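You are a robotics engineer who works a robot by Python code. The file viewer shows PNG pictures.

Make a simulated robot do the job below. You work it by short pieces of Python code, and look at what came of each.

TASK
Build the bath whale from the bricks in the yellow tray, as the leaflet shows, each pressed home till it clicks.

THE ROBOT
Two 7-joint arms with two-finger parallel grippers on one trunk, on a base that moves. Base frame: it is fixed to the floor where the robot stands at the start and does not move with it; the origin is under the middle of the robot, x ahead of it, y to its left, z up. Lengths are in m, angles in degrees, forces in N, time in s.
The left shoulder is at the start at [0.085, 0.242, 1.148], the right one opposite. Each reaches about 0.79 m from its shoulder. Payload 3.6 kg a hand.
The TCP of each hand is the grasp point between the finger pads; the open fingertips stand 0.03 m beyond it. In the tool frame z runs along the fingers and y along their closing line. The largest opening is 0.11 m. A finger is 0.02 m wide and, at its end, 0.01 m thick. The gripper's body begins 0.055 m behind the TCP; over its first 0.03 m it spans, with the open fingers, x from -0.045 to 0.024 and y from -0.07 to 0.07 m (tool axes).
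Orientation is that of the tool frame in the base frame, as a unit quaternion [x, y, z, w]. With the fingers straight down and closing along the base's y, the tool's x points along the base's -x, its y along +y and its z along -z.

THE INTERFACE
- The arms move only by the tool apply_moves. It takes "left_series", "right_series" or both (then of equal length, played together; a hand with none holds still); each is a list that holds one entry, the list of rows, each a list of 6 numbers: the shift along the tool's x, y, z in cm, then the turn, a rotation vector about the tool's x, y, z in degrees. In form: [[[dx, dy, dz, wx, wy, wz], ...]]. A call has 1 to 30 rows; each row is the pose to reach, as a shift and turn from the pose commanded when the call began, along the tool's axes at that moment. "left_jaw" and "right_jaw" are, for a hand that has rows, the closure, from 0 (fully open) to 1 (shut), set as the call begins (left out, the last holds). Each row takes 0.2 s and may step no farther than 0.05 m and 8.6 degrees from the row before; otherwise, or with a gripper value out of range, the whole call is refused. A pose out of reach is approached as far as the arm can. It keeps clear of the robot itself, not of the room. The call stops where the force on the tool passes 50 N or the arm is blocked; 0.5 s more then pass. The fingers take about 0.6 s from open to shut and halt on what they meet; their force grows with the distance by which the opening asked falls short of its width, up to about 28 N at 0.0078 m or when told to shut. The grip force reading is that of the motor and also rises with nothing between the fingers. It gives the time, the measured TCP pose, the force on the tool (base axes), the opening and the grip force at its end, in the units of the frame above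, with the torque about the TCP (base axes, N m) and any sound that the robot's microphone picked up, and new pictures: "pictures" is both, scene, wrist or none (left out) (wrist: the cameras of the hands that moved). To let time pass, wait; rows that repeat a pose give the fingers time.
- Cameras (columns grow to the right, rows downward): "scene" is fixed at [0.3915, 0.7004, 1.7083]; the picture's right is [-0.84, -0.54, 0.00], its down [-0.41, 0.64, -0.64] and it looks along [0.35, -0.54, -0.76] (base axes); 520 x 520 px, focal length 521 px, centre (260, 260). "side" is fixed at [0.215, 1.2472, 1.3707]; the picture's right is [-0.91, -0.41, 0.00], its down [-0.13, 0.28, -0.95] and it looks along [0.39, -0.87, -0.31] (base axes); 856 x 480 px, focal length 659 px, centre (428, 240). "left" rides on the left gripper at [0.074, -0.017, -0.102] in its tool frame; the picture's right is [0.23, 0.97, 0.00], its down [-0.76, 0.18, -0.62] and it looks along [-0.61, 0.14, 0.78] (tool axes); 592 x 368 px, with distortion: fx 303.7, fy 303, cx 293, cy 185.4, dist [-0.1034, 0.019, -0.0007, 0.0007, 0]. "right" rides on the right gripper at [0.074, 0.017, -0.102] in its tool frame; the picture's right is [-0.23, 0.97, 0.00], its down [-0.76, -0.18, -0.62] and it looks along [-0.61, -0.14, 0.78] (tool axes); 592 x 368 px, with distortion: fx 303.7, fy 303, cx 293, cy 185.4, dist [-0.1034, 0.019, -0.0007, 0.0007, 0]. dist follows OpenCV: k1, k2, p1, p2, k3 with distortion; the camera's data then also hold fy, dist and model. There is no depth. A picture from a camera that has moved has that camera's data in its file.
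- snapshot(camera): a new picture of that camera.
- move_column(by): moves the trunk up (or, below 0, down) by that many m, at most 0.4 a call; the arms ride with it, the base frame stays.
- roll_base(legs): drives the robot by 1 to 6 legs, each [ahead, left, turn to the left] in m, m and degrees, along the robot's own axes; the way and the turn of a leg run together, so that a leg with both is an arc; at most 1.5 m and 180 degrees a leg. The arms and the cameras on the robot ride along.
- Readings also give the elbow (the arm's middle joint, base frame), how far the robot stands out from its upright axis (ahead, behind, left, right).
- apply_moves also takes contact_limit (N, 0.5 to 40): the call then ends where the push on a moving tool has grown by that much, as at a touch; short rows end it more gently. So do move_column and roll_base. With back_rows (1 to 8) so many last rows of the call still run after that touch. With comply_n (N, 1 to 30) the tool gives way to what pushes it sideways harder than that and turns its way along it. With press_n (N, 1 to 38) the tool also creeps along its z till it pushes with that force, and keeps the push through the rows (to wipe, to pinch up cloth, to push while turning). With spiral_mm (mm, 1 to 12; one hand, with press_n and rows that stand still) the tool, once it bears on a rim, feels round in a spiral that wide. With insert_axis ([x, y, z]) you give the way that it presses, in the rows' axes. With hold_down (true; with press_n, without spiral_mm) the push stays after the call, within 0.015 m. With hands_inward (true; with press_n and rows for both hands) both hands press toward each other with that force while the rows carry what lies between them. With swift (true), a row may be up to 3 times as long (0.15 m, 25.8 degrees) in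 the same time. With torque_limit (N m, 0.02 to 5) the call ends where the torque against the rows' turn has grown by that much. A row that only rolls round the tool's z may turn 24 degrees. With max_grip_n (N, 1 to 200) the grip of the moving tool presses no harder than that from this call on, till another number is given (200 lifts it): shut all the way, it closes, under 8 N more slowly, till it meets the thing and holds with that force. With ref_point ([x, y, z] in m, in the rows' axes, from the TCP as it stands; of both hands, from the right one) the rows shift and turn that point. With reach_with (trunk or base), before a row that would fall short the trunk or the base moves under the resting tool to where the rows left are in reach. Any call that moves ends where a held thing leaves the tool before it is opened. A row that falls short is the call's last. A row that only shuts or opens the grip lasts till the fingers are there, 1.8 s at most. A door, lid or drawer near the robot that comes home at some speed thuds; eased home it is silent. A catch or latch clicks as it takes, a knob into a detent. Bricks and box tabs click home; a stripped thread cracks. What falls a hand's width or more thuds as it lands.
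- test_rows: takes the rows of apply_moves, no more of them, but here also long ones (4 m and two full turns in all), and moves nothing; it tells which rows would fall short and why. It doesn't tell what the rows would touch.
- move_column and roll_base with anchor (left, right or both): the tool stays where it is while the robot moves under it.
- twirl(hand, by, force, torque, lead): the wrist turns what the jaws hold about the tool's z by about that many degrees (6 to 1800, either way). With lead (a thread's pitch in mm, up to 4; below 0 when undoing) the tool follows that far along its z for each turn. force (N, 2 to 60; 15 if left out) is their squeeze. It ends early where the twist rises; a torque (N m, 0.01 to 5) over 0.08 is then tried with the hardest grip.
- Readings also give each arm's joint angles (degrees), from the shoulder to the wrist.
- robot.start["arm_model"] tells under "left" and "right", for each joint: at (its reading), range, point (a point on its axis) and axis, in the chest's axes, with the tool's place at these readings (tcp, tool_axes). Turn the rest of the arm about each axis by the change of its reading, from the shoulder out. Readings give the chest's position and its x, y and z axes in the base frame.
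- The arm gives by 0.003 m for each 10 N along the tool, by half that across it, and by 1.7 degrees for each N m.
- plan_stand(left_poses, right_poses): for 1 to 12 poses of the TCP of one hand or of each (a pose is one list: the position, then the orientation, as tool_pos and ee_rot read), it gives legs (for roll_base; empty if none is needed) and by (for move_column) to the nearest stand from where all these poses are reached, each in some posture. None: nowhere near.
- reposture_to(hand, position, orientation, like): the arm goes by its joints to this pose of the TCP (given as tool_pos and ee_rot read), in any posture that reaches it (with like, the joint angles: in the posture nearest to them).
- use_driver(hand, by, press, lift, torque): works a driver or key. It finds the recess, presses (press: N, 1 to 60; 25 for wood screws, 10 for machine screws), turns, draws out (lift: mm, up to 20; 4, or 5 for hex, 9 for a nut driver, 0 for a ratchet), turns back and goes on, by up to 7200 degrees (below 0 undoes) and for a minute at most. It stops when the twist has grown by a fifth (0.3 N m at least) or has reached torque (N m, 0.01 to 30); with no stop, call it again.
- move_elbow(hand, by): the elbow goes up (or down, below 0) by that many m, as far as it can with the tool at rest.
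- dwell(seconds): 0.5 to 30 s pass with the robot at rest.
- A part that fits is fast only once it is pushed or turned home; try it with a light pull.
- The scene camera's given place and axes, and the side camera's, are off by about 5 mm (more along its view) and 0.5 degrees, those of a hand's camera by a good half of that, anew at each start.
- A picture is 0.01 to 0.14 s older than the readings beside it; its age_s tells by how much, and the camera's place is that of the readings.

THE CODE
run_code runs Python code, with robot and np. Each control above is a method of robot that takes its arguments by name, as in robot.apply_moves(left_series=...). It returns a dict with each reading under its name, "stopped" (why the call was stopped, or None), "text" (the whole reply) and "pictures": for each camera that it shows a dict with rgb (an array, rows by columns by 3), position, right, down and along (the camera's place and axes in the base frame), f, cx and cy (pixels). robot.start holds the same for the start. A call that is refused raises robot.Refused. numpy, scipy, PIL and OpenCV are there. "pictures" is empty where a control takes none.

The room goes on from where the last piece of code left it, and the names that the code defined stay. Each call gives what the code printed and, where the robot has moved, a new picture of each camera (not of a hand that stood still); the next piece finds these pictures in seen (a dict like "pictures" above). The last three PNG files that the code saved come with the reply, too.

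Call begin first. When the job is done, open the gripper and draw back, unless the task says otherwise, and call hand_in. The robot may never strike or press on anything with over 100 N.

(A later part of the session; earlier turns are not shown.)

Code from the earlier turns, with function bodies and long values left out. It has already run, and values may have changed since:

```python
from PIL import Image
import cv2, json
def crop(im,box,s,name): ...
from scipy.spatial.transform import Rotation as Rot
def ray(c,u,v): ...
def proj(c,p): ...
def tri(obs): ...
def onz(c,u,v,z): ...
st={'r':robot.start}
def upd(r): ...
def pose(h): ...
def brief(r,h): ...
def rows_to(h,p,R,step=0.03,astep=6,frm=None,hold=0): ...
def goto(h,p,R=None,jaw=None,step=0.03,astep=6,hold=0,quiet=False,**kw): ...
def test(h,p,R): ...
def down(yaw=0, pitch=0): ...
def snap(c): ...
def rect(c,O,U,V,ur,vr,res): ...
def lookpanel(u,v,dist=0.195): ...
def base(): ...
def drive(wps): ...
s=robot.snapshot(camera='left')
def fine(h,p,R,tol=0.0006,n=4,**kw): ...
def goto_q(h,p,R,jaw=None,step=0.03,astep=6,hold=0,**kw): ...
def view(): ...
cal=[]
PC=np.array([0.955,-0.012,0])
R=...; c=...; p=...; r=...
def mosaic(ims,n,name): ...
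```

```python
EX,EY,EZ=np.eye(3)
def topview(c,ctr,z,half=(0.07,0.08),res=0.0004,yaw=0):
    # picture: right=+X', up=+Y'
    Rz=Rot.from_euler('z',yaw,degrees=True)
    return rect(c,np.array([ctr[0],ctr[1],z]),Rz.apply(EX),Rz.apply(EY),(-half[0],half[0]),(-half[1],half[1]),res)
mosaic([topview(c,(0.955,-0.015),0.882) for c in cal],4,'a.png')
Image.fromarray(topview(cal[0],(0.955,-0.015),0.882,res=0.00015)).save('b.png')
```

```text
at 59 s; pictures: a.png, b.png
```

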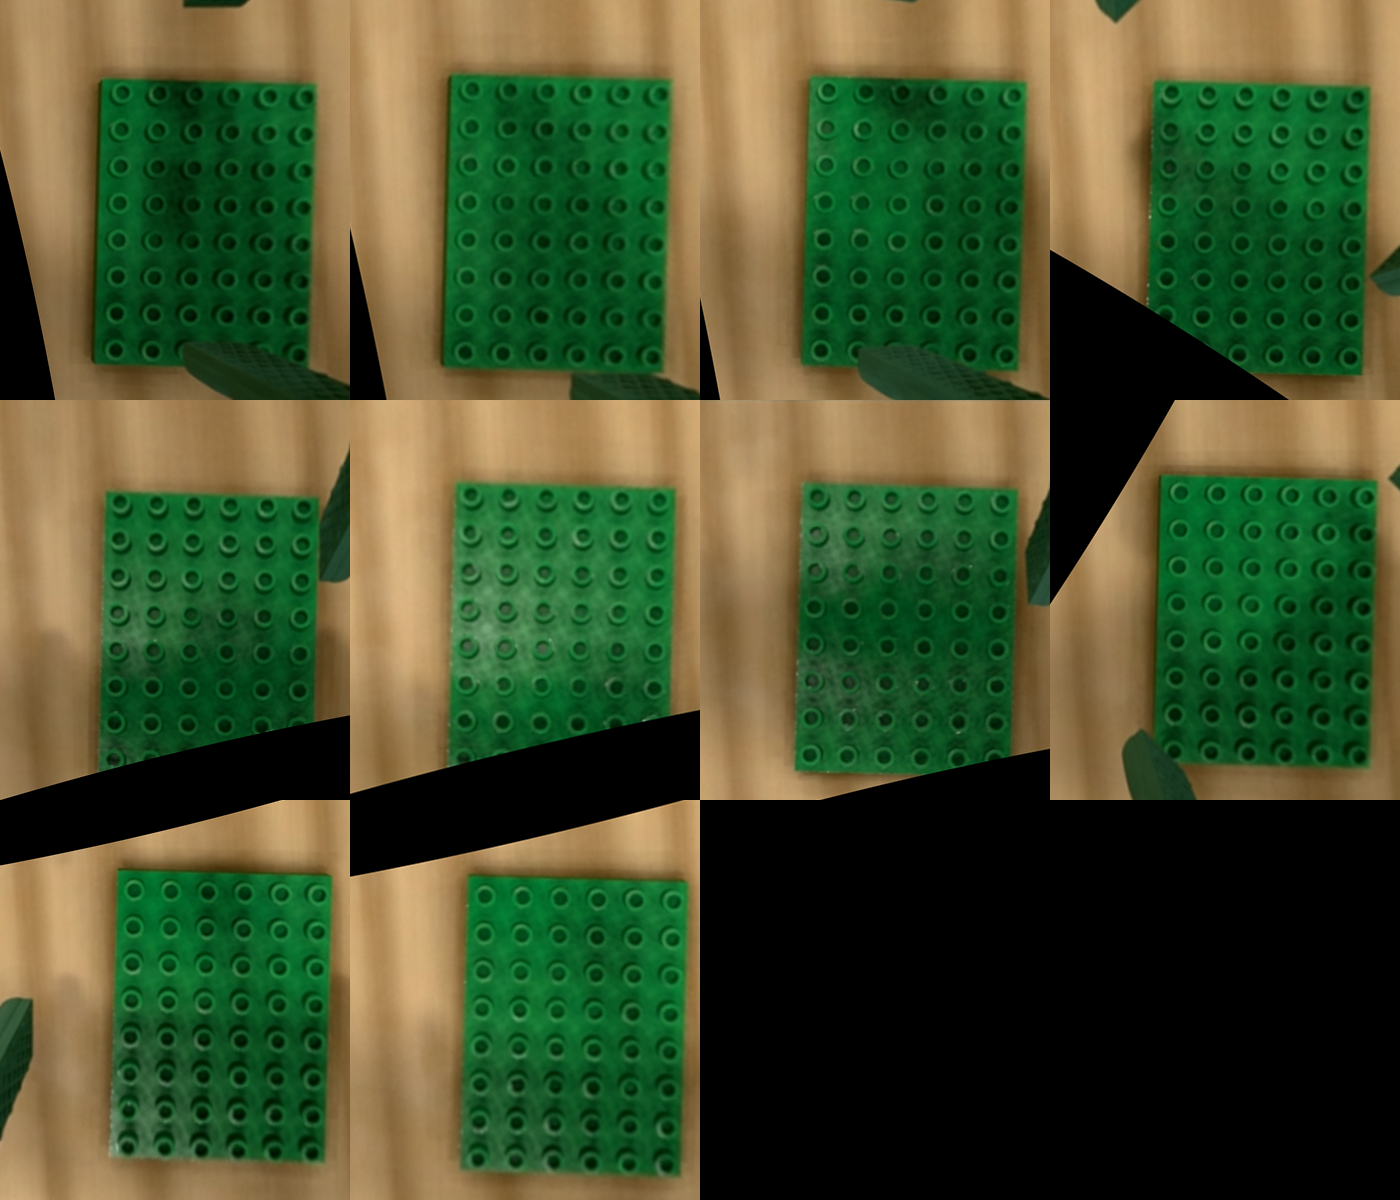

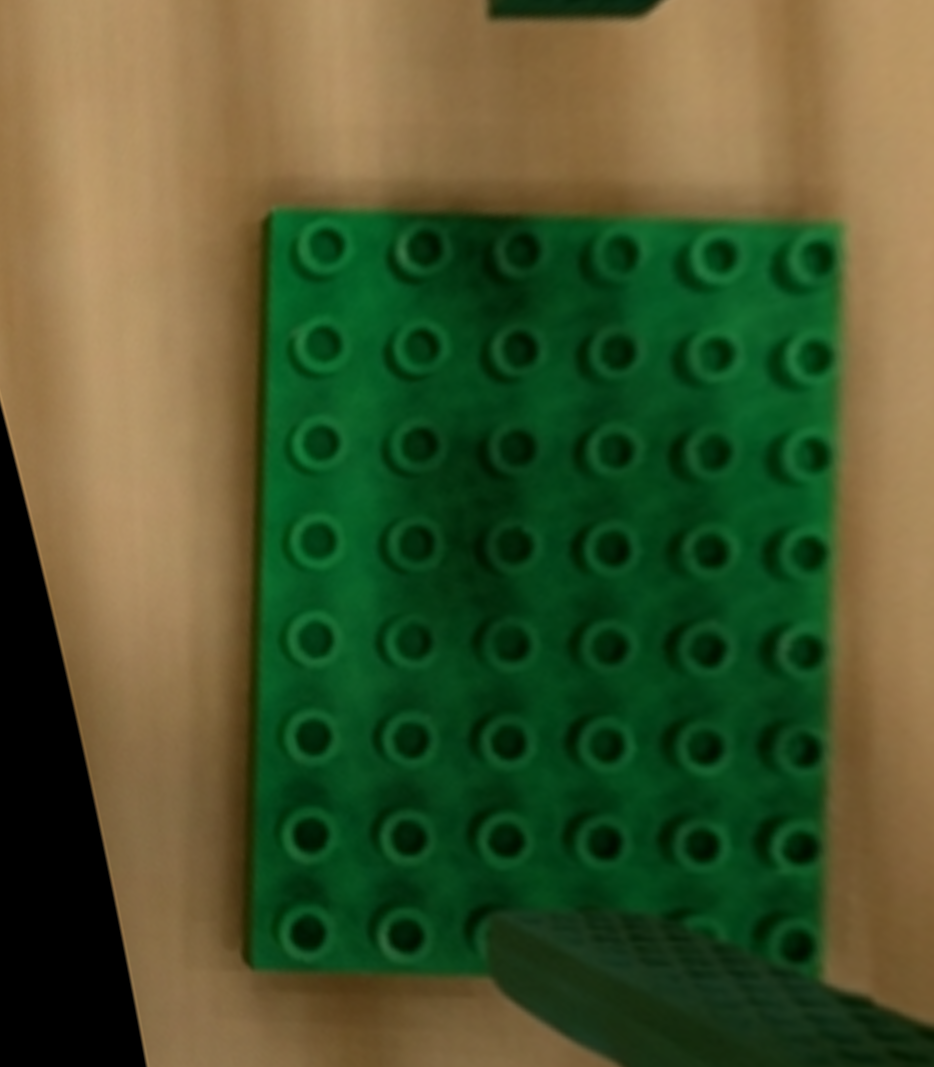

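```python
from scipy.optimize import least_squares
from scipy import ndimage as ndi
def ringtpl(res,ri=0.0029,ro=0.0047):
    n=int(np.ceil((ro+0.0005)/res));y,x=np.mgrid[-n:n+1,-n:n+1]*res;r=np.hypot(x,y)
    ring=np.exp(-((r-(ri+ro)/2)/0.0008)**2);hole=1/(1+np.exp((r-ri*0.85)/0.0003))
    return (ring/ring.sum()-hole/hole.sum()).astype(np.float32)
def studs_in(c,pts,search=0.003,res=0.0002,sc=1.0):
    """for each predicted stud-top point return pixel of the detected centre and score"""
    T=ringtpl(res,0.0029*sc,0.0047*sc);out=[]
    for p in pts:
        hw=search+0.0065
        n=int(round(hw/res));g=np.arange(-n,n+1)*res
        xx,yy=np.meshgrid(g,g);q=p+np.c_[xx.ravel(),yy.ravel(),0*xx.ravel()]
        m=proj(c,q).reshape(2*n+1,2*n+1,2).astype(np.float32)
        if m[...,0].min()<1 or m[...,0].max()>590 or m[...,1].min()<-3 or m[...,1].max()>366: out.append((np.nan,np.nan,0));continue
        im=cv2.remap(c['rgb'].astype(np.float32).sum(2),m[...,0]-0.5,m[...,1]-0.5,cv2.INTER_CUBIC,borderMode=cv2.BORDER_REPLICATE)
        im=np.log(np.maximum(im,0)+20)
        s=cv2.filter2D(im,-1,T);k=int(search/res);sub=s[n-k:n+k+1,n-k:n+k+1]
        i,j=np.unravel_index(sub.argmax(),sub.shape)
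        if i in(0,2*k) or j in (0,2*k): out.append((np.nan,np.nan,0));continue
        di=0.5*(sub[i-1,j]-sub[i+1,j])/(sub[i-1,j]-2*sub[i,j]+sub[i+1,j]);dj=0.5*(sub[i,j-1]-sub[i,j+1])/(sub[i,j-1]-2*sub[i,j]+sub[i,j+1])
        uv=proj(c,p+np.array([(j+dj-k)*res,(i+di-k)*res,0]))[0]
        out.append((uv[0],uv[1],sub[i,j]))
    return np.array(out)
GI=np.array([(i-2.5,j-3.5) for i in range(6) for j in range(8)])
def grid(x,y,z,yaw,pitch=0.016,G=GI):
    return np.array([x,y,z])+Rot.from_euler('z',yaw,degrees=True).apply(np.c_[G*pitch,np.zeros(len(G))])
# gripper mask (open fingers) 
gm=np.zeros((368,592),np.uint8)
cv2.fillPoly(gm,[np.array([(0,368),(0,260),(45,195),(80,188),(130,125),(165,98),(192,100),(194,145),(155,212),(415,252),(385,180),(402,146),(424,148),(460,190),(505,260),(592,330),(592,368)])],1)
def free(uv,m=gm,pad=5):
    d=ndi.distance_transform_edt(m==0);ok=np.isfinite(uv[:,0]);o=np.zeros(len(uv),bool)
    o[ok]=d[np.clip(uv[ok,1].astype(int),0,367),np.clip(uv[ok,0].astype(int),0,591)]>pad;return o
obs=[]
for c in cal:
    best=None
    # coarse: search the offset of the lattice
    res=0.0004;im=np.log(topview(c,(0.955,-0.015),0.882).astype(np.float32).sum(2)+20)
    s=cv2.filter2D(im,-1,ringtpl(res,0.0027,0.0044))
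    for pt in (0.0145,0.0147,0.0149,0.0151):
      for x in np.arange(0.964,0.982,0.0005):
        for y in np.arange(-0.031,-0.018,0.0005):
            g=grid(x,y,0.882,-1.4,pt);jj=((g[:,0]-0.885)/res).round().astype(int);ii=((0.065-g[:,1])/res).round().astype(int)
            v=np.clip(s[np.clip(ii,0,s.shape[0]-1),np.clip(jj,0,s.shape[1]-1)],-.2,.4).sum()
            if best is None or v>best[0]:best=(v,x,y,pt)
    o=studs_in(c,grid(best[1],best[2],0.882,-1.4,best[3]),0.002,sc=0.93)
    ok=free(o[:,:2])&(o[:,2]>0.08);obs.append((o[:,:2],ok));print(np.round(best,4),ok.sum())
def corr(c,m):
    A=np.array([c['right'],c['down'],c['along']],float).T
    A=Rot.from_matrix(A).as_matrix()
    B=A@Rot.from_rotvec(m[3:6]).as_matrix()
    d=dict(c);d['position']=np.array(c['position'])+A@m[:3];d['right'],d['down'],d['along']=B.T;return d
def resid(x):
    g=grid(*x[6:11])
    return np.concatenate([(proj(corr(c,x[:6]),g)-uv)[ok].ravel() for c,(uv,ok) in zip(cal,obs)])
s=least_squares(resid,np.r_[np.zeros(6),0.97,-0.025,0.87,-1.4,0.016],loss='soft_l1',f_scale=0.5,x_scale='jac')
print(s.x, s.x[10]*1000,np.sqrt(np.mean(s.fun**2)))
g=grid(*s.x[6:11])
for c,(uv,ok) in zip(cal,obs):
    e=(proj(corr(c,s.x[:6]),g)-uv)[ok];print(e.mean(0),e.std(0))
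```

```text
[18.1732  0.9695 -0.0245  0.0147] 44
[19.2     0.9705 -0.0245  0.0151] 45
[18.3361  0.972  -0.024   0.0149] 44
[18.3448  0.9695 -0.025   0.0151] 42
[17.4245  0.968  -0.0275  0.0149] 39
[16.0806  0.9695 -0.026   0.0151] 39
[18.4856  0.967  -0.026   0.0149] 45
[19.2     0.973  -0.0245  0.0147] 47
[19.2     0.974  -0.024   0.0147] 48
[19.2     0.975  -0.0275  0.0151] 48
[-0.0038 -0.0057 -0.0152 -0.0111  0.0002  0.0071  0.9737 -0.0292  0.8656 -2.0238  0.0171] 17.125590901860857 0.7853589414939489
[ 0.5824 -0.0531] [0.2163 0.303 ]
[0.3731 0.8025] [0.5862 0.2262]
[ 0.3021 -0.0619] [0.2119 0.2984]
[-0.3649 -0.1107] [0.1952 0.3209]
[ 0.0558 -0.325 ] [0.2874 0.3426]
[ 1.1705 -0.515 ] [0.6652 0.5884]
[-1.7317 -0.1586] [0.2683 0.4486]
[ 0.3171 -0.4834] [0.2717 0.1817]
[-0.4541  1.5118] [0.3457 0.5885]
[-0.6023  0.023 ] [0.4062 0.3142]
at 59 s; pictures: none, as the robot has not moved
```

```python
K=np.array([[303.7,0,293.0],[0,303.0,185.4],[0,0,1]]);DIST=np.array(cal[0]['dist'])
def pnp(obj,uv,init=None):
    ok,rv,tv=cv2.solvePnP(obj.astype(float),uv.astype(float),K,DIST,flags=cv2.SOLVEPNP_IPPE if init is None else cv2.SOLVEPNP_ITERATIVE)
    f=lambda x:(cv2.projectPoints(obj.astype(float),x[:3],x[3:],K,DIST)[0][:,0]-uv).ravel()
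    s=least_squares(f,np.r_[rv.ravel(),tv.ravel()],loss='soft_l1',f_scale=0.3)
    return Rot.from_rotvec(s.x[:3]),s.x[3:],np.sqrt(np.mean(s.fun**2))
G0=np.c_[GI*0.016,np.zeros(48)]
pn=[]
for c,(uv,ok) in zip(cal,obs):
    Rc,tc,e=pnp(G0[ok],uv[ok]);pn.append((Rc,tc))
    A=Rot.from_matrix(np.array([c['right'],c['down'],c['along']]).T)
    print('rms %.2f'%e,'plate in world (given cam)',c['position']+A.apply(tc),(A*Rc).as_rotvec(degrees=True))
def handeye(src,pitch=None,prior=True):
    def f(x):
        out=[];Rm=Rot.from_rotvec(x[3:6]);Rp=Rot.from_rotvec(x[9:12]);sc=x[12]
        for c,(Rc,tc) in zip(cal,pn):
            if src=='cam': A=Rot.from_matrix(np.array([c['right'],c['down'],c['along']]).T);P0=c['position']
            else:
                Rt=Rot.from_quat(c['tq']);A=Rt*RM0;P0=c['tp']+Rt.apply(TM0)
            out+=list((P0+A.apply(x[:3])+(A*Rm).apply(tc*sc)-x[6:9])/0.0005)+list((A*Rm*Rc*Rp.inv()).as_rotvec()/0.003)
        out+=list(x[:3]/[0.003,0.003,0.006])+list(x[3:6]/0.006)+[(sc-1)/(1e-5 if pitch else 0.2)]
        return np.array(out)
    s=least_squares(f,np.r_[np.zeros(6),0.97,-0.025,0.867,0,0,0,1],x_scale='jac');print(src,s.x,'cost',s.cost);print((s.fun[:len(cal)*6].reshape(-1,6)*np.r_[[0.5]*3,[0.172]*3]).round(2));return s.x
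TM0=np.mean([Rot.from_quat(c['tq']).inv().apply(c['position']-c['tp']) for c in cal],0)
RM0=Rot.concatenate([Rot.from_quat(c['tq']).inv()*Rot.from_matrix(np.array([c['right'],c['down'],c['along']]).T) for c in cal]).mean()
print(TM0)
for src in('cam','tcp'):
    handeye(src,True)
handeye('cam',None);handeye('tcp',None)
```

```text
rms 0.11 plate in world (given cam) [ 0.9774 -0.024   0.8685] [ 0.3138  0.0353 -1.5182]
rms 0.08 plate in world (given cam) [ 0.9769 -0.0241  0.8686] [ 0.3116 -0.1197 -1.4887]
rms 0.11 plate in world (given cam) [ 0.9767 -0.0238  0.8683] [ 0.2268  0.1997 -1.699 ]
rms 0.08 plate in world (given cam) [ 0.9731 -0.0213  0.8695] [ 0.4241  0.3005 -1.4737]
rms 0.20 plate in world (given cam) [ 0.9681 -0.0229  0.8687] [ 0.0312  0.5357 -1.4122]
rms 0.32 plate in world (given cam) [ 0.9694 -0.0224  0.8697] [-0.3034  1.0081 -1.49  ]
rms 0.24 plate in world (given cam) [ 0.967  -0.0238  0.8676] [ 0.7591  1.261  -1.6242]
rms 0.08 plate in world (given cam) [ 0.9794 -0.0289  0.8689] [ 0.2972 -0.1852 -1.4797]
rms 0.08 plate in world (given cam) [ 0.977  -0.0314  0.8686] [ 0.3096 -0.3606 -1.421 ]
rms 0.08 plate in world (given cam) [ 0.9774 -0.0331  0.8692] [ 0.2223 -0.4771 -1.492 ]
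[ 0.0735 -0.0168 -0.1041]
cam [-0.0012 -0.0022 -0.0054  0.0031 -0.0084 -0.0013  0.9725 -0.0279  0.8716  0.0008  0.0035 -0.0301  1.    ] cost 49.039855372605
[[-0.03 -0.25 -0.45 -0.19 -0.09 -0.03]
 [-0.65 -0.87 -0.34 -0.19 -0.25 -0.  ]
 [ 0.06 -0.12  0.5  -0.32  0.07 -0.09]
 [ 0.01  0.24  0.61  0.   -0.17  0.01]
 [-0.44  0.11 -0.2  -0.09 -0.11  0.07]
 [ 1.31  0.53  0.8  -0.41  0.37 -0.01]
 [-1.41  0.08 -0.12  0.65  0.55 -0.01]
 [ 0.49 -0.62 -0.21 -0.02 -0.02  0.  ]
 [ 0.31  1.27 -0.62  0.33 -0.11  0.06]
 [ 0.36 -0.38  0.03  0.24 -0.23 -0.01]]
tcp [-0.001  -0.0028 -0.0047  0.0027 -0.0088 -0.0017  0.9723 -0.0277  0.8707  0.0007  0.0025 -0.03    1.    ] cost 47.49481861132787
[[ 0.69 -0.13  0.42 -0.22 -0.07 -0.1 ]
 [ 0.72  0.59 -0.41 -0.16 -0.3  -0.05]
 [-0.3  -0.32  0.02 -0.35  0.05 -0.06]
 [-0.46 -0.37  0.05 -0.08 -0.13 -0.01]
 [-0.27 -0.21  0.65 -0.03 -0.15 -0.03]
 [-0.05 -0.13  0.42 -0.5   0.41  0.02]
 [-0.13  0.54  0.57  0.78  0.51  0.03]
 [-0.37 -0.74 -0.3  -0.05  0.01 -0.06]
 [ 0.5   0.78 -0.86  0.34 -0.14  0.15]
 [-0.33 -0.02 -0.56  0.27 -0.2   0.1 ]]
cam [-0.0012 -0.0021 -0.0063  0.0031 -0.0084 -0.0013  0.9727 -0.028   0.8711  0.0008  0.0035 -0.0301  1.0064] cost 48.53074940903345
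[[-0.03 -0.24 -0.32 -0.19 -0.09 -0.03]
 [-0.56 -0.88 -0.58 -0.19 -0.25 -0.  ]
 [ 0.06 -0.11  0.57 -0.32  0.07 -0.09]
 [-0.04  0.21  0.68  0.   -0.17  0.01]
 [-0.44  0.11 -0.07 -0.09 -0.11  0.07]
 [ 1.31  0.56  0.56 -0.41  0.37 -0.01]
 [-1.42  0.07 -0.04  0.65  0.55 -0.01]
 [ 0.46 -0.6  -0.13 -0.02 -0.02  0.  ]
 [ 0.29  1.27 -0.49  0.33 -0.11  0.06]
 [ 0.36 -0.39 -0.17  0.24 -0.23 -0.01]]
tcp [-0.001  -0.0029 -0.0038  0.0027 -0.0088 -0.0017  0.9722 -0.0276  0.8712  0.0007  0.0025 -0.03    0.9938] cost 47.02373533536282
[[ 0.69 -0.13  0.29 -0.22 -0.07 -0.1 ]
 [ 0.63  0.61 -0.18 -0.16 -0.3  -0.05]
 [-0.31 -0.32 -0.05 -0.35  0.05 -0.06]
 [-0.41 -0.35 -0.01 -0.08 -0.13 -0.01]
 [-0.27 -0.21  0.52 -0.03 -0.14 -0.03]
 [-0.05 -0.15  0.66 -0.5   0.41  0.02]
 [-0.12  0.54  0.49  0.78  0.51  0.03]
 [-0.34 -0.76 -0.37 -0.05  0.01 -0.06]
 [ 0.52  0.78 -0.99  0.34 -0.14  0.15]
 [-0.34 -0.01 -0.36  0.27 -0.2   0.1 ]]
at 59 s; pictures: none, as the robot has not moved
```

```python
MC=np.array([-0.0011,-0.0025,-0.0050,0.0029,-0.0086,-0.0015])
TM=TM0+RM0.apply(MC[:3]);RM=RM0*Rot.from_rotvec(MC[3:]);print(TM)
def camR(c): return Rot.from_matrix(np.array([c['right'],c['down'],c['along']],float).T)
def setcam(c,P,A):
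    d=dict(c);d['position']=np.array(P);d['right'],d['down'],d['along']=A.as_matrix().T;return d
def cview(c):
    a=corr(c,MC);Rt=Rot.from_quat(c['tq'])
    return setcam(c,(a['position']+c['tp']+Rt.apply(TM))/2,Rot.concatenate([camR(a),Rt*RM]).mean())
PL=np.array([0.9724,-0.0278,0.8711,-1.6])
def carry(yaw=None,z=1.03):
    b=base();R=pose('left')[1] if yaw is None else down(yaw)
    goto_q('left',np.array([b[0]+0.42,b[1]+0.33,z]),R)
def toA(y=0.10):
    b=base();drive([(0.10,-0.53,0)]);drive([(0.11,y,0)])
def toB():
    drive([(0.10,-0.53,0)]);drive([(0.56,-0.52,0)])
carry(-45);toA()
tv=[]
for p,yaw in [((0.56,0.29,0.99),0),((0.56,0.43,0.99),0),((0.66,0.46,0.99),0),((0.65,0.31,0.99),0)]:
    goto_q('left',np.array(p),down(yaw),hold=1);tv.append(cview(view()));print(tv[-1]['tp'],tv[-1]['J'])
mosaic([c['rgb'] for c in tv],2,'a.png')
```

```text
[ 0.0782 -0.019  -0.1065]
base [ 0.0848 -0.5344 -0.1   ] stopped None
base [ 0.1138  0.1062 -1.6   ] stopped None
[0.5613 0.2909 0.9935] [104.1, 46.6, -92.7, 111.8, 129.1, -109.5, 102.0]
[0.5625 0.4297 0.9892] [101.9, 66.7, -90.7, 110.3, 128.6, -111.8, 81.8]
[0.6557 0.4576 0.9879] [99.6, 54.8, -88.0, 82.9, 127.4, -113.3, 67.1]
[0.65   0.3146 0.9905] [101.8, 40.6, -91.1, 88.9, 128.2, -110.8, 86.0]
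at 79 s; pictures: scene, right, left, side, a.png
```

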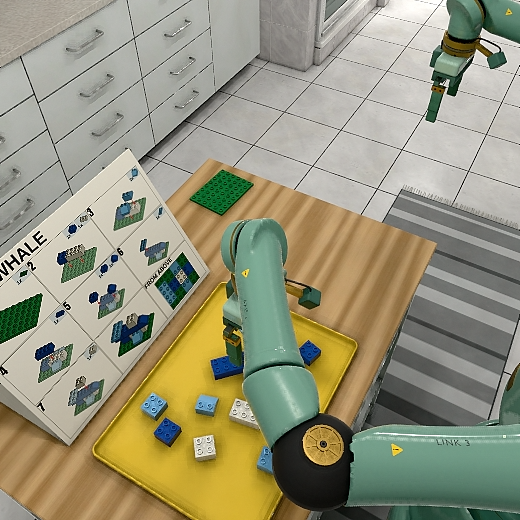

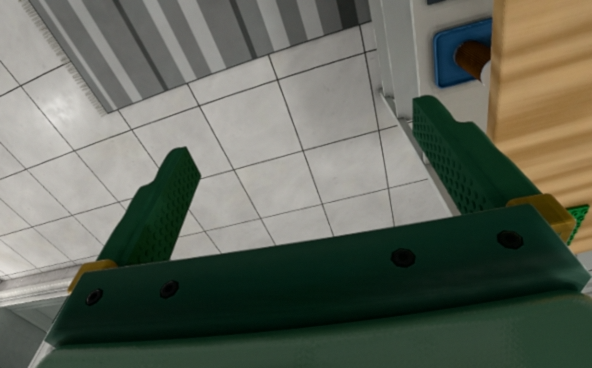

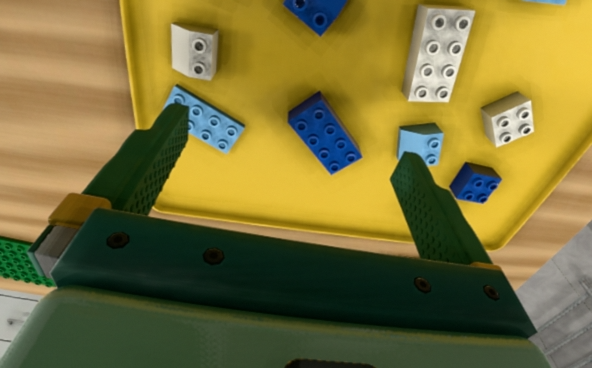

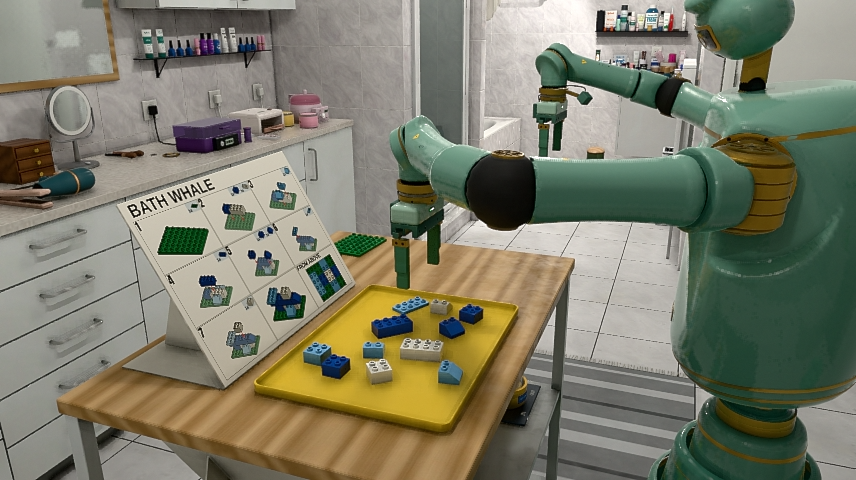

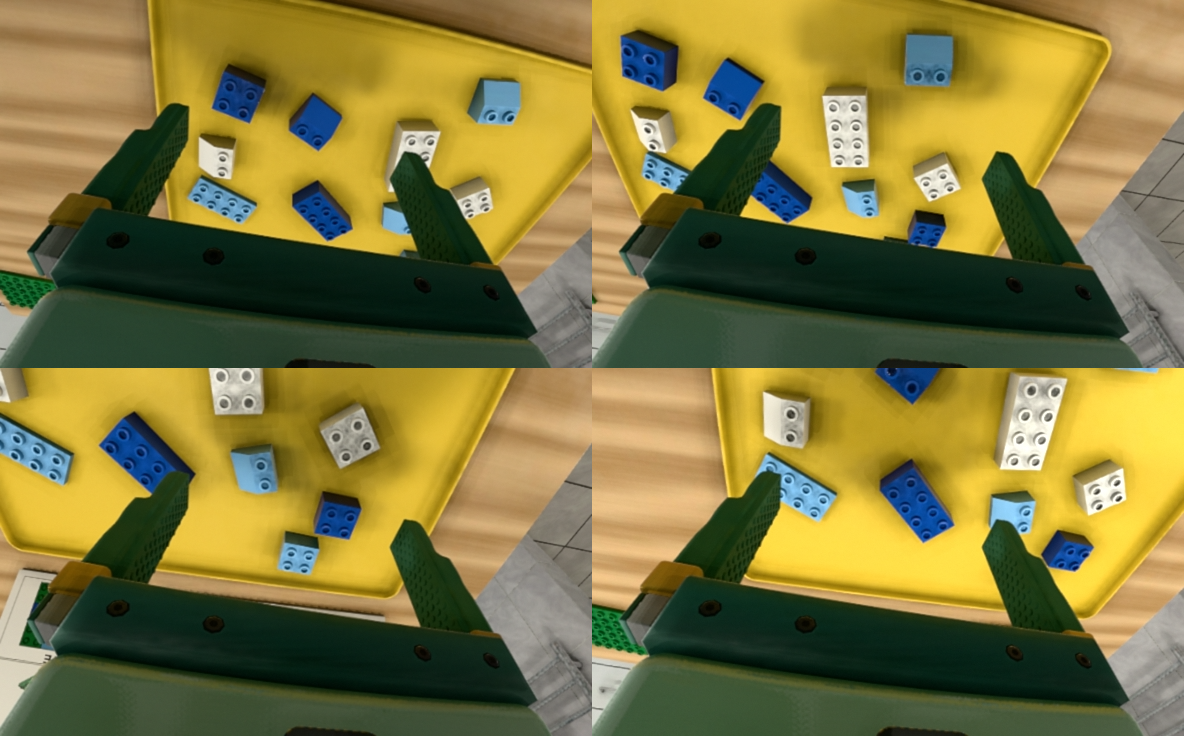

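```python
def gridmap(c,ctr,z,half,res):
    im=topview(c,ctr,z,half,res).copy()
    for x in np.arange(np.ceil((ctr[0]-half[0])/0.05)*0.05,ctr[0]+half[0],0.05):
        j=int((x-ctr[0]+half[0])/res);cv2.line(im,(j,0),(j,im.shape[0]),(255,0,0),1);cv2.putText(im,'%.2f'%x,(j+2,12),0,0.45,(0,0,0),1)
    for y in np.arange(np.ceil((ctr[1]-half[1])/0.05)*0.05,ctr[1]+half[1],0.05):
        i=int((ctr[1]+half[1]-y)/res);cv2.line(im,(0,i),(im.shape[1],i),(255,0,0),1);cv2.putText(im,'%.2f'%y,(2,i-2),0,0.45,(0,0,0),1)
    return im
mosaic([gridmap(c,(0.64,0.39),0.886,(0.16,0.18),0.0005) for c in tv[:2]],2,'a.png')
mosaic([gridmap(c,(0.64,0.39),0.886,(0.16,0.18),0.0005) for c in tv[2:]],2,'b.png')
```

```text
at 79 s; pictures: a.png, b.png
```

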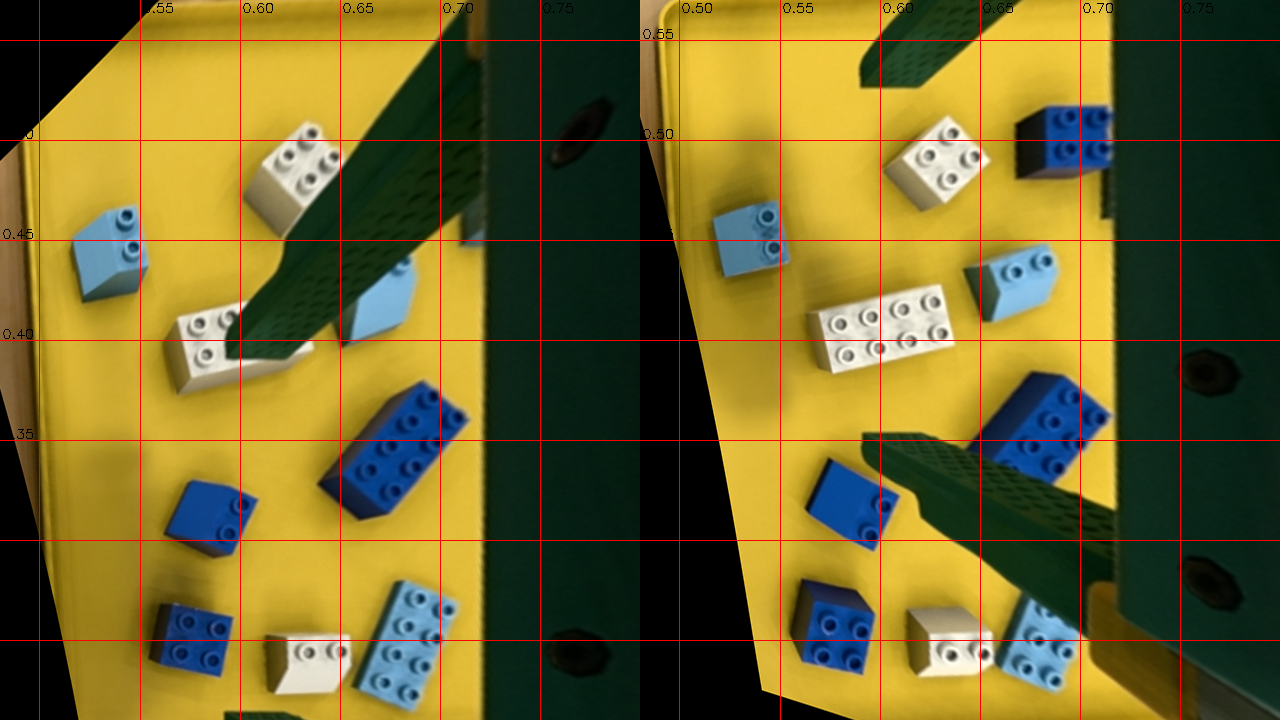

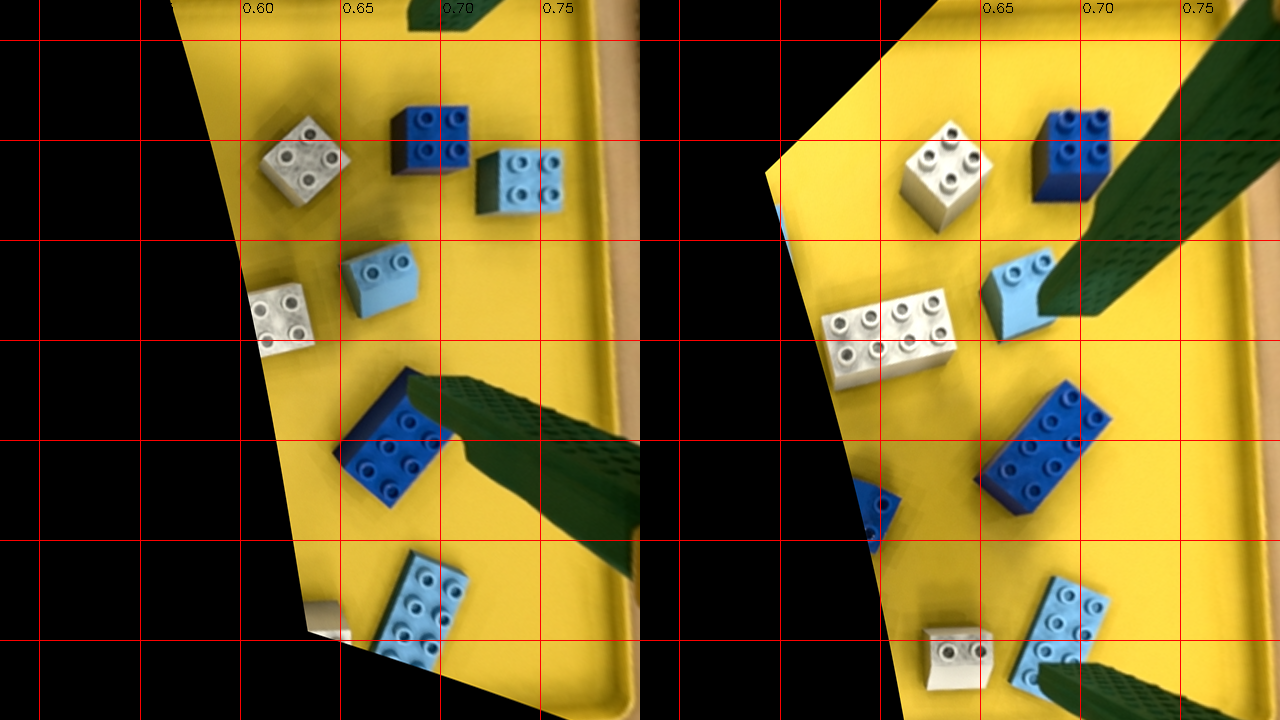

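```python
SG={'22':np.array([(a,b) for a in(-.5,.5) for b in(-.5,.5)]),'24':np.array([(a,b) for a in(-1.5,-.5,.5,1.5) for b in(-.5,.5)]),'sl':np.array([(-.5,-.5),(-.5,.5)])}
SG['pl']=SG['24']
B={'b22a':('22',[0.5795,0.2497,0.886,-12]),'b22b':('22',[0.701,0.503,0.886,-1]),'w24':('24',[0.605,0.406,0.886,13]),'w22':('22',[0.6345,0.4915,0.886,43]),'ls1':('sl',[0.537,0.4525,0.886,192]),'ls2':('sl',[0.6767,0.4287,0.886,-70]),'b24':('24',[0.686,0.348,0.886,50]),'bs':('sl',[0.5905,0.313,0.886,155]),'pl':('pl',[0.6935,0.2455,0.874,68]),'l22':('22',[0.749,0.481,0.886,0]),'ws':('sl',[0.642,0.236,0.886,-88])}
def fitbrick(ty,x0,views,fixz=False,search=0.004,mask=gm,verbose=True):
    x=np.array(x0,float)
    for it,se in enumerate((search,0.002)):
        g=grid(*x,G=SG[ty]);ob=[]
        for c in views:
            o=studs_in(c,g,se);ok=free(o[:,:2],mask)&(o[:,2]>0.06)&free(proj(c,g),mask);ob.append((o[:,:2],ok))
        f=lambda x:np.r_[np.concatenate([(proj(c,grid(*x,G=SG[ty]))-uv)[ok].ravel() for c,(uv,ok) in zip(views,ob)]),(x[2]-x0[2])*(1e5 if fixz else 50)]
        s=least_squares(f,x,loss='soft_l1',f_scale=0.5,x_scale=[1e-3,1e-3,1e-3,1]);x=s.x
    if verbose:print(x,'n',[int(ok.sum()) for _,ok in ob],'rms %.2f'%np.sqrt(np.mean(s.fun**2)))
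    return x
for k,(ty,x0) in B.items():
    print(k,end=' ');B[k]=(ty,fitbrick(ty,x0,tv))
```

```text
b22a [  0.5799   0.2497   0.8883 -12.244 ] n [4, 4, 0, 0] rms 0.35
b22b [0.702  0.5033 0.8865 0.1748] n [0, 2, 4, 3] rms 0.37
w24 [ 0.6049  0.4056  0.8874 13.2612] n [1, 8, 2, 8] rms 0.45
w22 [ 0.6352  0.4916  0.8868 43.3306] n [2, 4, 4, 4] rms 0.55
ls1 [  0.5371   0.4523   0.8871 191.6215] n [2, 2, 0, 0] rms 0.16
ls2 [  0.6766   0.429    0.8878 -68.7475] n [0, 2, 2, 1] rms 0.47
b24 [ 0.686   0.3479  0.8877 49.3006] n [7, 4, 4, 8] rms 0.39
bs [  0.5904   0.3137   0.8877 155.7449] n [2, 1, 0, 1] rms 0.24
pl [ 0.6965  0.2458  0.87   68.9795] n [8, 4, 3, 4] rms 0.56
l22 [ 0.7485  0.4809  0.8867 -0.204 ] n [0, 0, 4, 0] rms 0.07
ws [  0.6419   0.2365   0.8881 -88.0277] n [2, 2, 0, 2] rms 0.31
at 79 s; pictures: none, as the robot has not moved
```

```python
fine('left',np.array([0.545,0.36,0.915]),down(0),jaw=0.98)
brief(st['r'],'left')
rows=[[0,0,0.1*(i+1),0,0,0] for i in range(30)]
r=upd(robot.apply_moves(left_series=[rows],contact_limit=2.0));print(r['text'])
r=upd(robot.dwell(seconds=0.5));brief(r,'left')
```

```text
t 82.5 stop None pos [0.5429 0.3594 0.9143] F [0.2, 0.2, 0.2] T [0.03, 0.02, -0.01] w 0.0029 gf 0.1 J [92.8, 59.1, -93.6, 116.0, 114.6, -100.6, 89.7]
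time_s: 87.7
left_tool_pos: [0.5426, 0.361, 0.8931]
left_ee_rot: [0.002, 1.0, 0.0, -0.002]
left_ft_force: [0.7, 0.4, 1.7]
left_ft_torque: [-0.02, 0.01, 0.0]
left_grip_width: 0.0029
left_grip_force: 0.1
left_joint angles: [89.9, 58.8, -94.0, 115.2, 110.8, -98.0, 88.5]
left_elbow: [0.3952, 0.5909, 1.1235]
right_tool_pos: [0.5962, -0.3488, 1.0769]
right_ee_rot: [0.013, 1.0, 0.0, 0.001]
right_ft_force: [0.1, -0.2, -0.3]
right_ft_torque: [-0.01, 0.02, 0.0]
right_grip_width: 0.1099
right_grip_force: 0.1
right_joint angles: [108.3, 63.4, -84.1, 83.2, -135.9, 132.2, 152.0]
right_elbow: [0.3505, -0.4125, 1.1824]
left joints allow a turn about the tool's z of: [270.0, -80.0]
trunk travel left (down, up): [-0.273, 0.49]
robot x, y, heading: [0.1138, 0.1059, -1.6]
stands out: [0.547, 0.328, 0.56, 0.57]
chest position: [0.1544, 0.101, 1.1644]
chest axes: [[0.9879, -0.0276, -0.1524], [0.028, 0.9996, 0.0001], [0.1523, -0.0043, 0.9883]]
stopped in row 23 (left hand): the force on the tool changed by as much as was asked; the commanded pose now lies on the row's line, as far along as the tool got
t 88.2 stop None pos [0.5426 0.361  0.8931] F [0.1, -0.6, 0.5] T [0.02, -0.01, 0.04] w 0.0029 gf 0.0 J [89.9, 58.8, -94.0, 115.2, 110.8, -98.0, 88.5]
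at 88 s; pictures: scene, left, side
```

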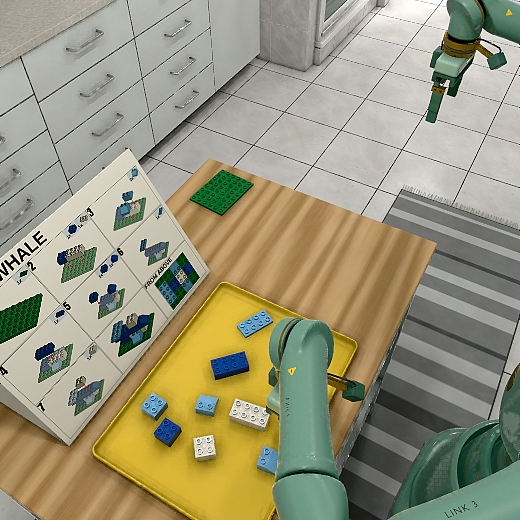

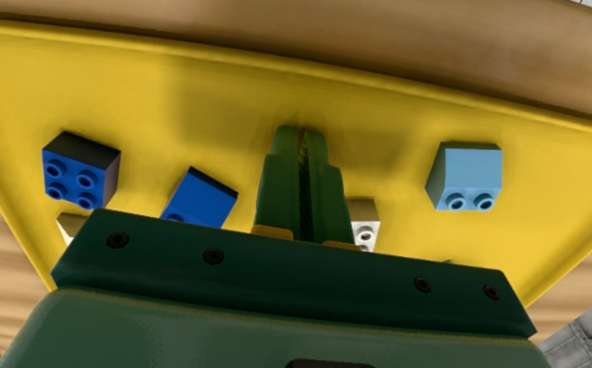

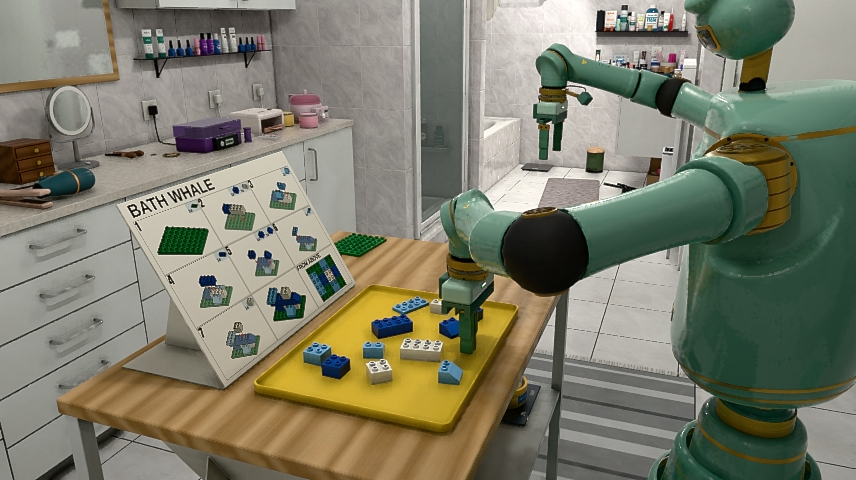

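```python
FLOOR=0.863
goto_q('left',np.array([0.545,0.36,0.95]),down(0))
def jawfor(w): return float(np.clip(1-w/0.11,0,1))
def tcpest(c):
    A=camR(c);Rt=A*RM.inv();return c['position']-Rt.apply(TM),Rt
def boxedges(ty,x):
    L={'22':0.016,'24':0.032,'sl':0.016,'pl':0.032}[ty]-0.0001;W=0.0159;H=0.0064 if ty=='pl' else 0.0192
    Rz=Rot.from_euler('z',x[3],degrees=True);o=np.array(x[:3])-[0,0,0.0045]
    if ty=='sl': prof=[(-L,0),(0,0),(L,-H+0.005),(L,-H),(-L,-H)]
    else: prof=[(-L,0),(L,0),(L,-H),(-L,-H)]
    E=[]
    for i in range(len(prof)):
        a,b=prof[i],prof[(i+1)%len(prof)]
        for s in(-W,W):E.append(((a[0],s,a[1]),(b[0],s,b[1])))
        E.append(((a[0],-W,a[1]),(a[0],W,a[1])))
    return [o+Rz.apply(np.array(e)) for e in E]
def overlay(c,items,name,box=(180,30,420,230),s=5,pts=None):
    im=np.array(Image.fromarray(c['rgb']).crop(box).resize(((box[2]-box[0])*s,(box[3]-box[1])*s),Image.BICUBIC))
    im=(255*(im/255.)**0.7).astype(np.uint8)
    T=lambda p:tuple(int(round(v)) for v in (p-np.array(box[:2]))*s-0.5)
    for ty,x in items:
        for e in boxedges(ty,x):
            a,b=proj(c,e);cv2.line(im,T(a),T(b),(255,0,0),1,cv2.LINE_AA)
        for q in proj(c,grid(*x,G=SG[ty])):cv2.circle(im,T(q),2,(255,0,255),-1)
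    if pts is not None:
        for q in proj(c,pts):cv2.circle(im,T(q),2,(255,255,0),-1)
    if name:Image.fromarray(im).save(name)
    return im
nomask=np.zeros((368,592),np.uint8);nomask[225:]=1
def hover(k,yaw,off=0.0,w=0.046,z=0.932):
    ty,x=B[k]
    p=np.array([x[0],x[1],z])+Rot.from_euler('z',x[3],degrees=True).apply([off,0,0])
    goto_q('left',p+[0,0,0.025],down(yaw),jaw=jawfor(w))
    fine('left',p,down(yaw),tol=0.001,n=2)
    c=cview(view());x2=fitbrick(ty,x,[c],fixz=True,mask=nomask)
    tp,Rt=tcpest(c);print('tcp',tp,'brick in tool',Rt.inv().apply(x2[:3]-tp),'J',c['J'],'w',c['w'])
    overlay(c,[(ty,x2)],'a.png');return c,x2
c,x2=hover('b22a',B['b22a'][1][3])
```

```text
[  0.5801   0.2497   0.8883 -12.5814] n [4] rms 0.08
tcp [0.5802 0.2487 0.933 ] brick in tool [0.0005 0.001  0.0447] J [95.0, 38.2, -92.4, 105.2, 118.6, -104.3, 89.3] w 0.0456
at 93 s; pictures: scene, left, side, a.png
```

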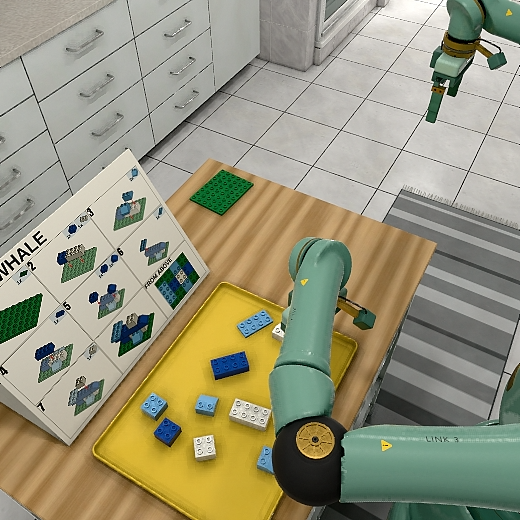

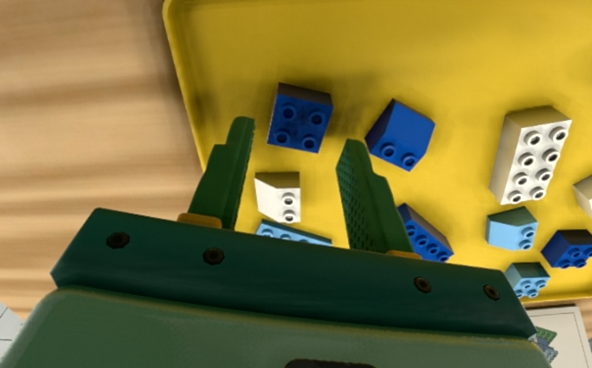

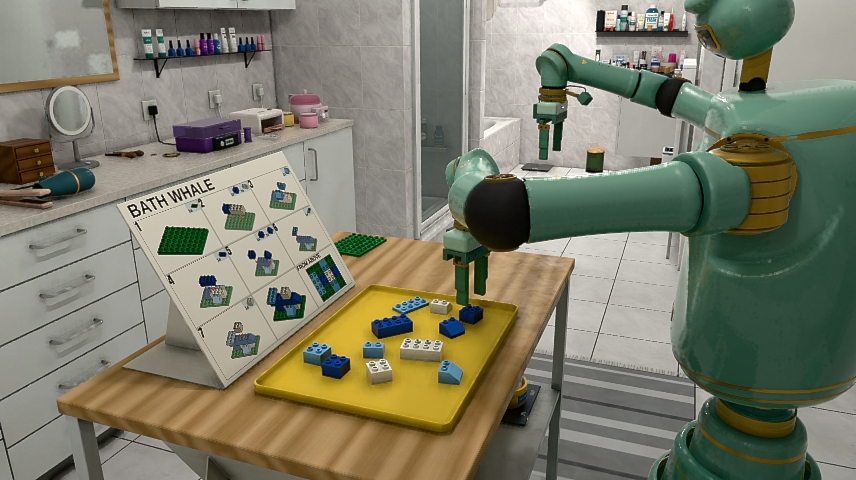

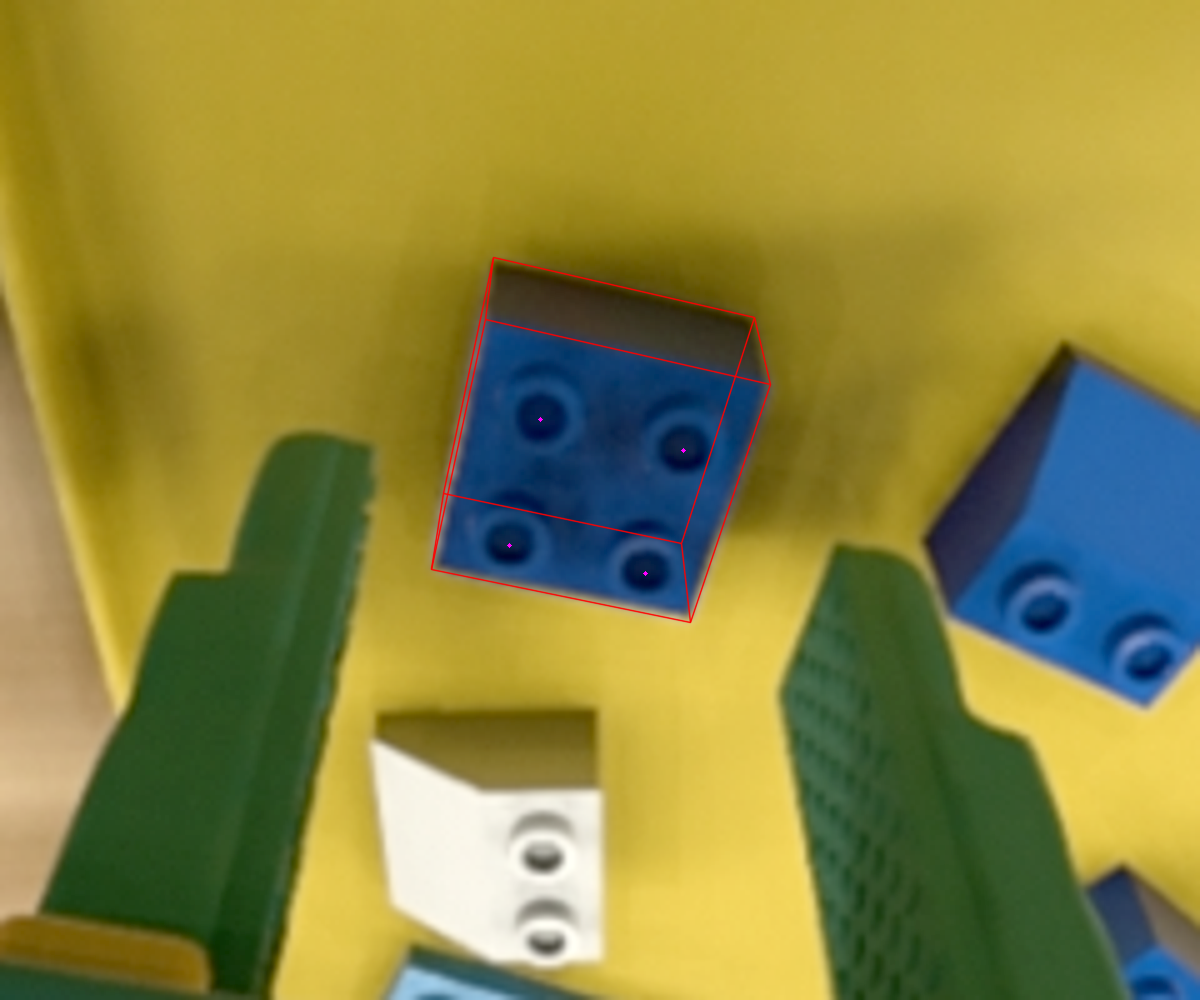

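```python
def grasp(k,x,yaw,off=0.0,tip=0.007,wclose=0.0):
    ty=B[k][0]
    p=np.array([x[0],x[1],FLOOR+0.030+tip])+Rot.from_euler('z',x[3],degrees=True).apply([off,0,0])
    r=goto_q('left',p,down(yaw),step=0.006,hold=1,contact_limit=5)
    if r['stopped']: brief(r,'left');return None
    fine('left',p,down(yaw),tol=0.001,n=2)
    r=upd(robot.apply_moves(left_series=[[[0]*6]*6],left_jaw=1.0,max_grip_n=8));brief(r,'left')
    r=upd(robot.apply_moves(left_series=[[[0]*6]*4],left_jaw=1.0,max_grip_n=200));brief(r,'left')
    c0=cview(view())
    goto_q('left',p+[0,0,0.06],down(yaw),step=0.012,hold=1)
    c1=cview(view());brief(st['r'],'left')
    return c0,c1
c0,c1=grasp('b22a',x2,x2[3])
def intool(c):
    # camera in the frame: origin TCP, z up, x = look direction
    F=Rot.from_quat([0,1,0,0]);return setcam(c,F.apply(TM),F*RM)
for cc in(c0,c1):
    ct=intool(cc);print(tcpest(cc)[0])
    h=fitbrick('22',[0,0,0.8872-tcpest(c0)[0][2],0],[ct],fixz=True,mask=nomask)
    h2=fitbrick('22',h,[ct],fixz=False,mask=nomask)
overlay(ct,[('22',h)],'a.png')
```

```text
t 99.3 stop None pos [0.5801 0.2516 0.9004] F [-0.2, -0.2, 0.9] T [-0.02, 0.01, -0.01] w 0.0313 gf 7.5 J [90.9, 38.2, -92.9, 104.0, 113.4, -101.1, 87.0]
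t 100.2 stop None pos [0.5811 0.2514 0.8985] F [0.4, 0.0, 0.0] T [0.03, 0.05, -0.03] w 0.0305 gf 26.7 J [90.8, 38.2, -92.9, 104.1, 113.2, -101.0, 87.1]
t 102.9 stop None pos [0.5788 0.2474 0.9615] F [-0.7, -0.5, -0.5] T [0.0, 0.01, -0.01] w 0.0305 gf 27.4 J [99.2, 38.4, -92.3, 105.5, 123.7, -106.3, 89.6]
[0.5808 0.2507 0.8987]
[-0.0007  0.0003 -0.0115 -1.3612] n [4] rms 0.38
[-0.0013  0.0001 -0.0105 -1.2119] n [4] rms 0.35
[0.5794 0.2476 0.962 ]
[-0.0006  0.0003 -0.0115 -1.3583] n [4] rms 0.71
[-0.0018  0.     -0.0097 -0.9996] n [4] rms 0.60
at 103 s; pictures: scene, left, side, a.png
```

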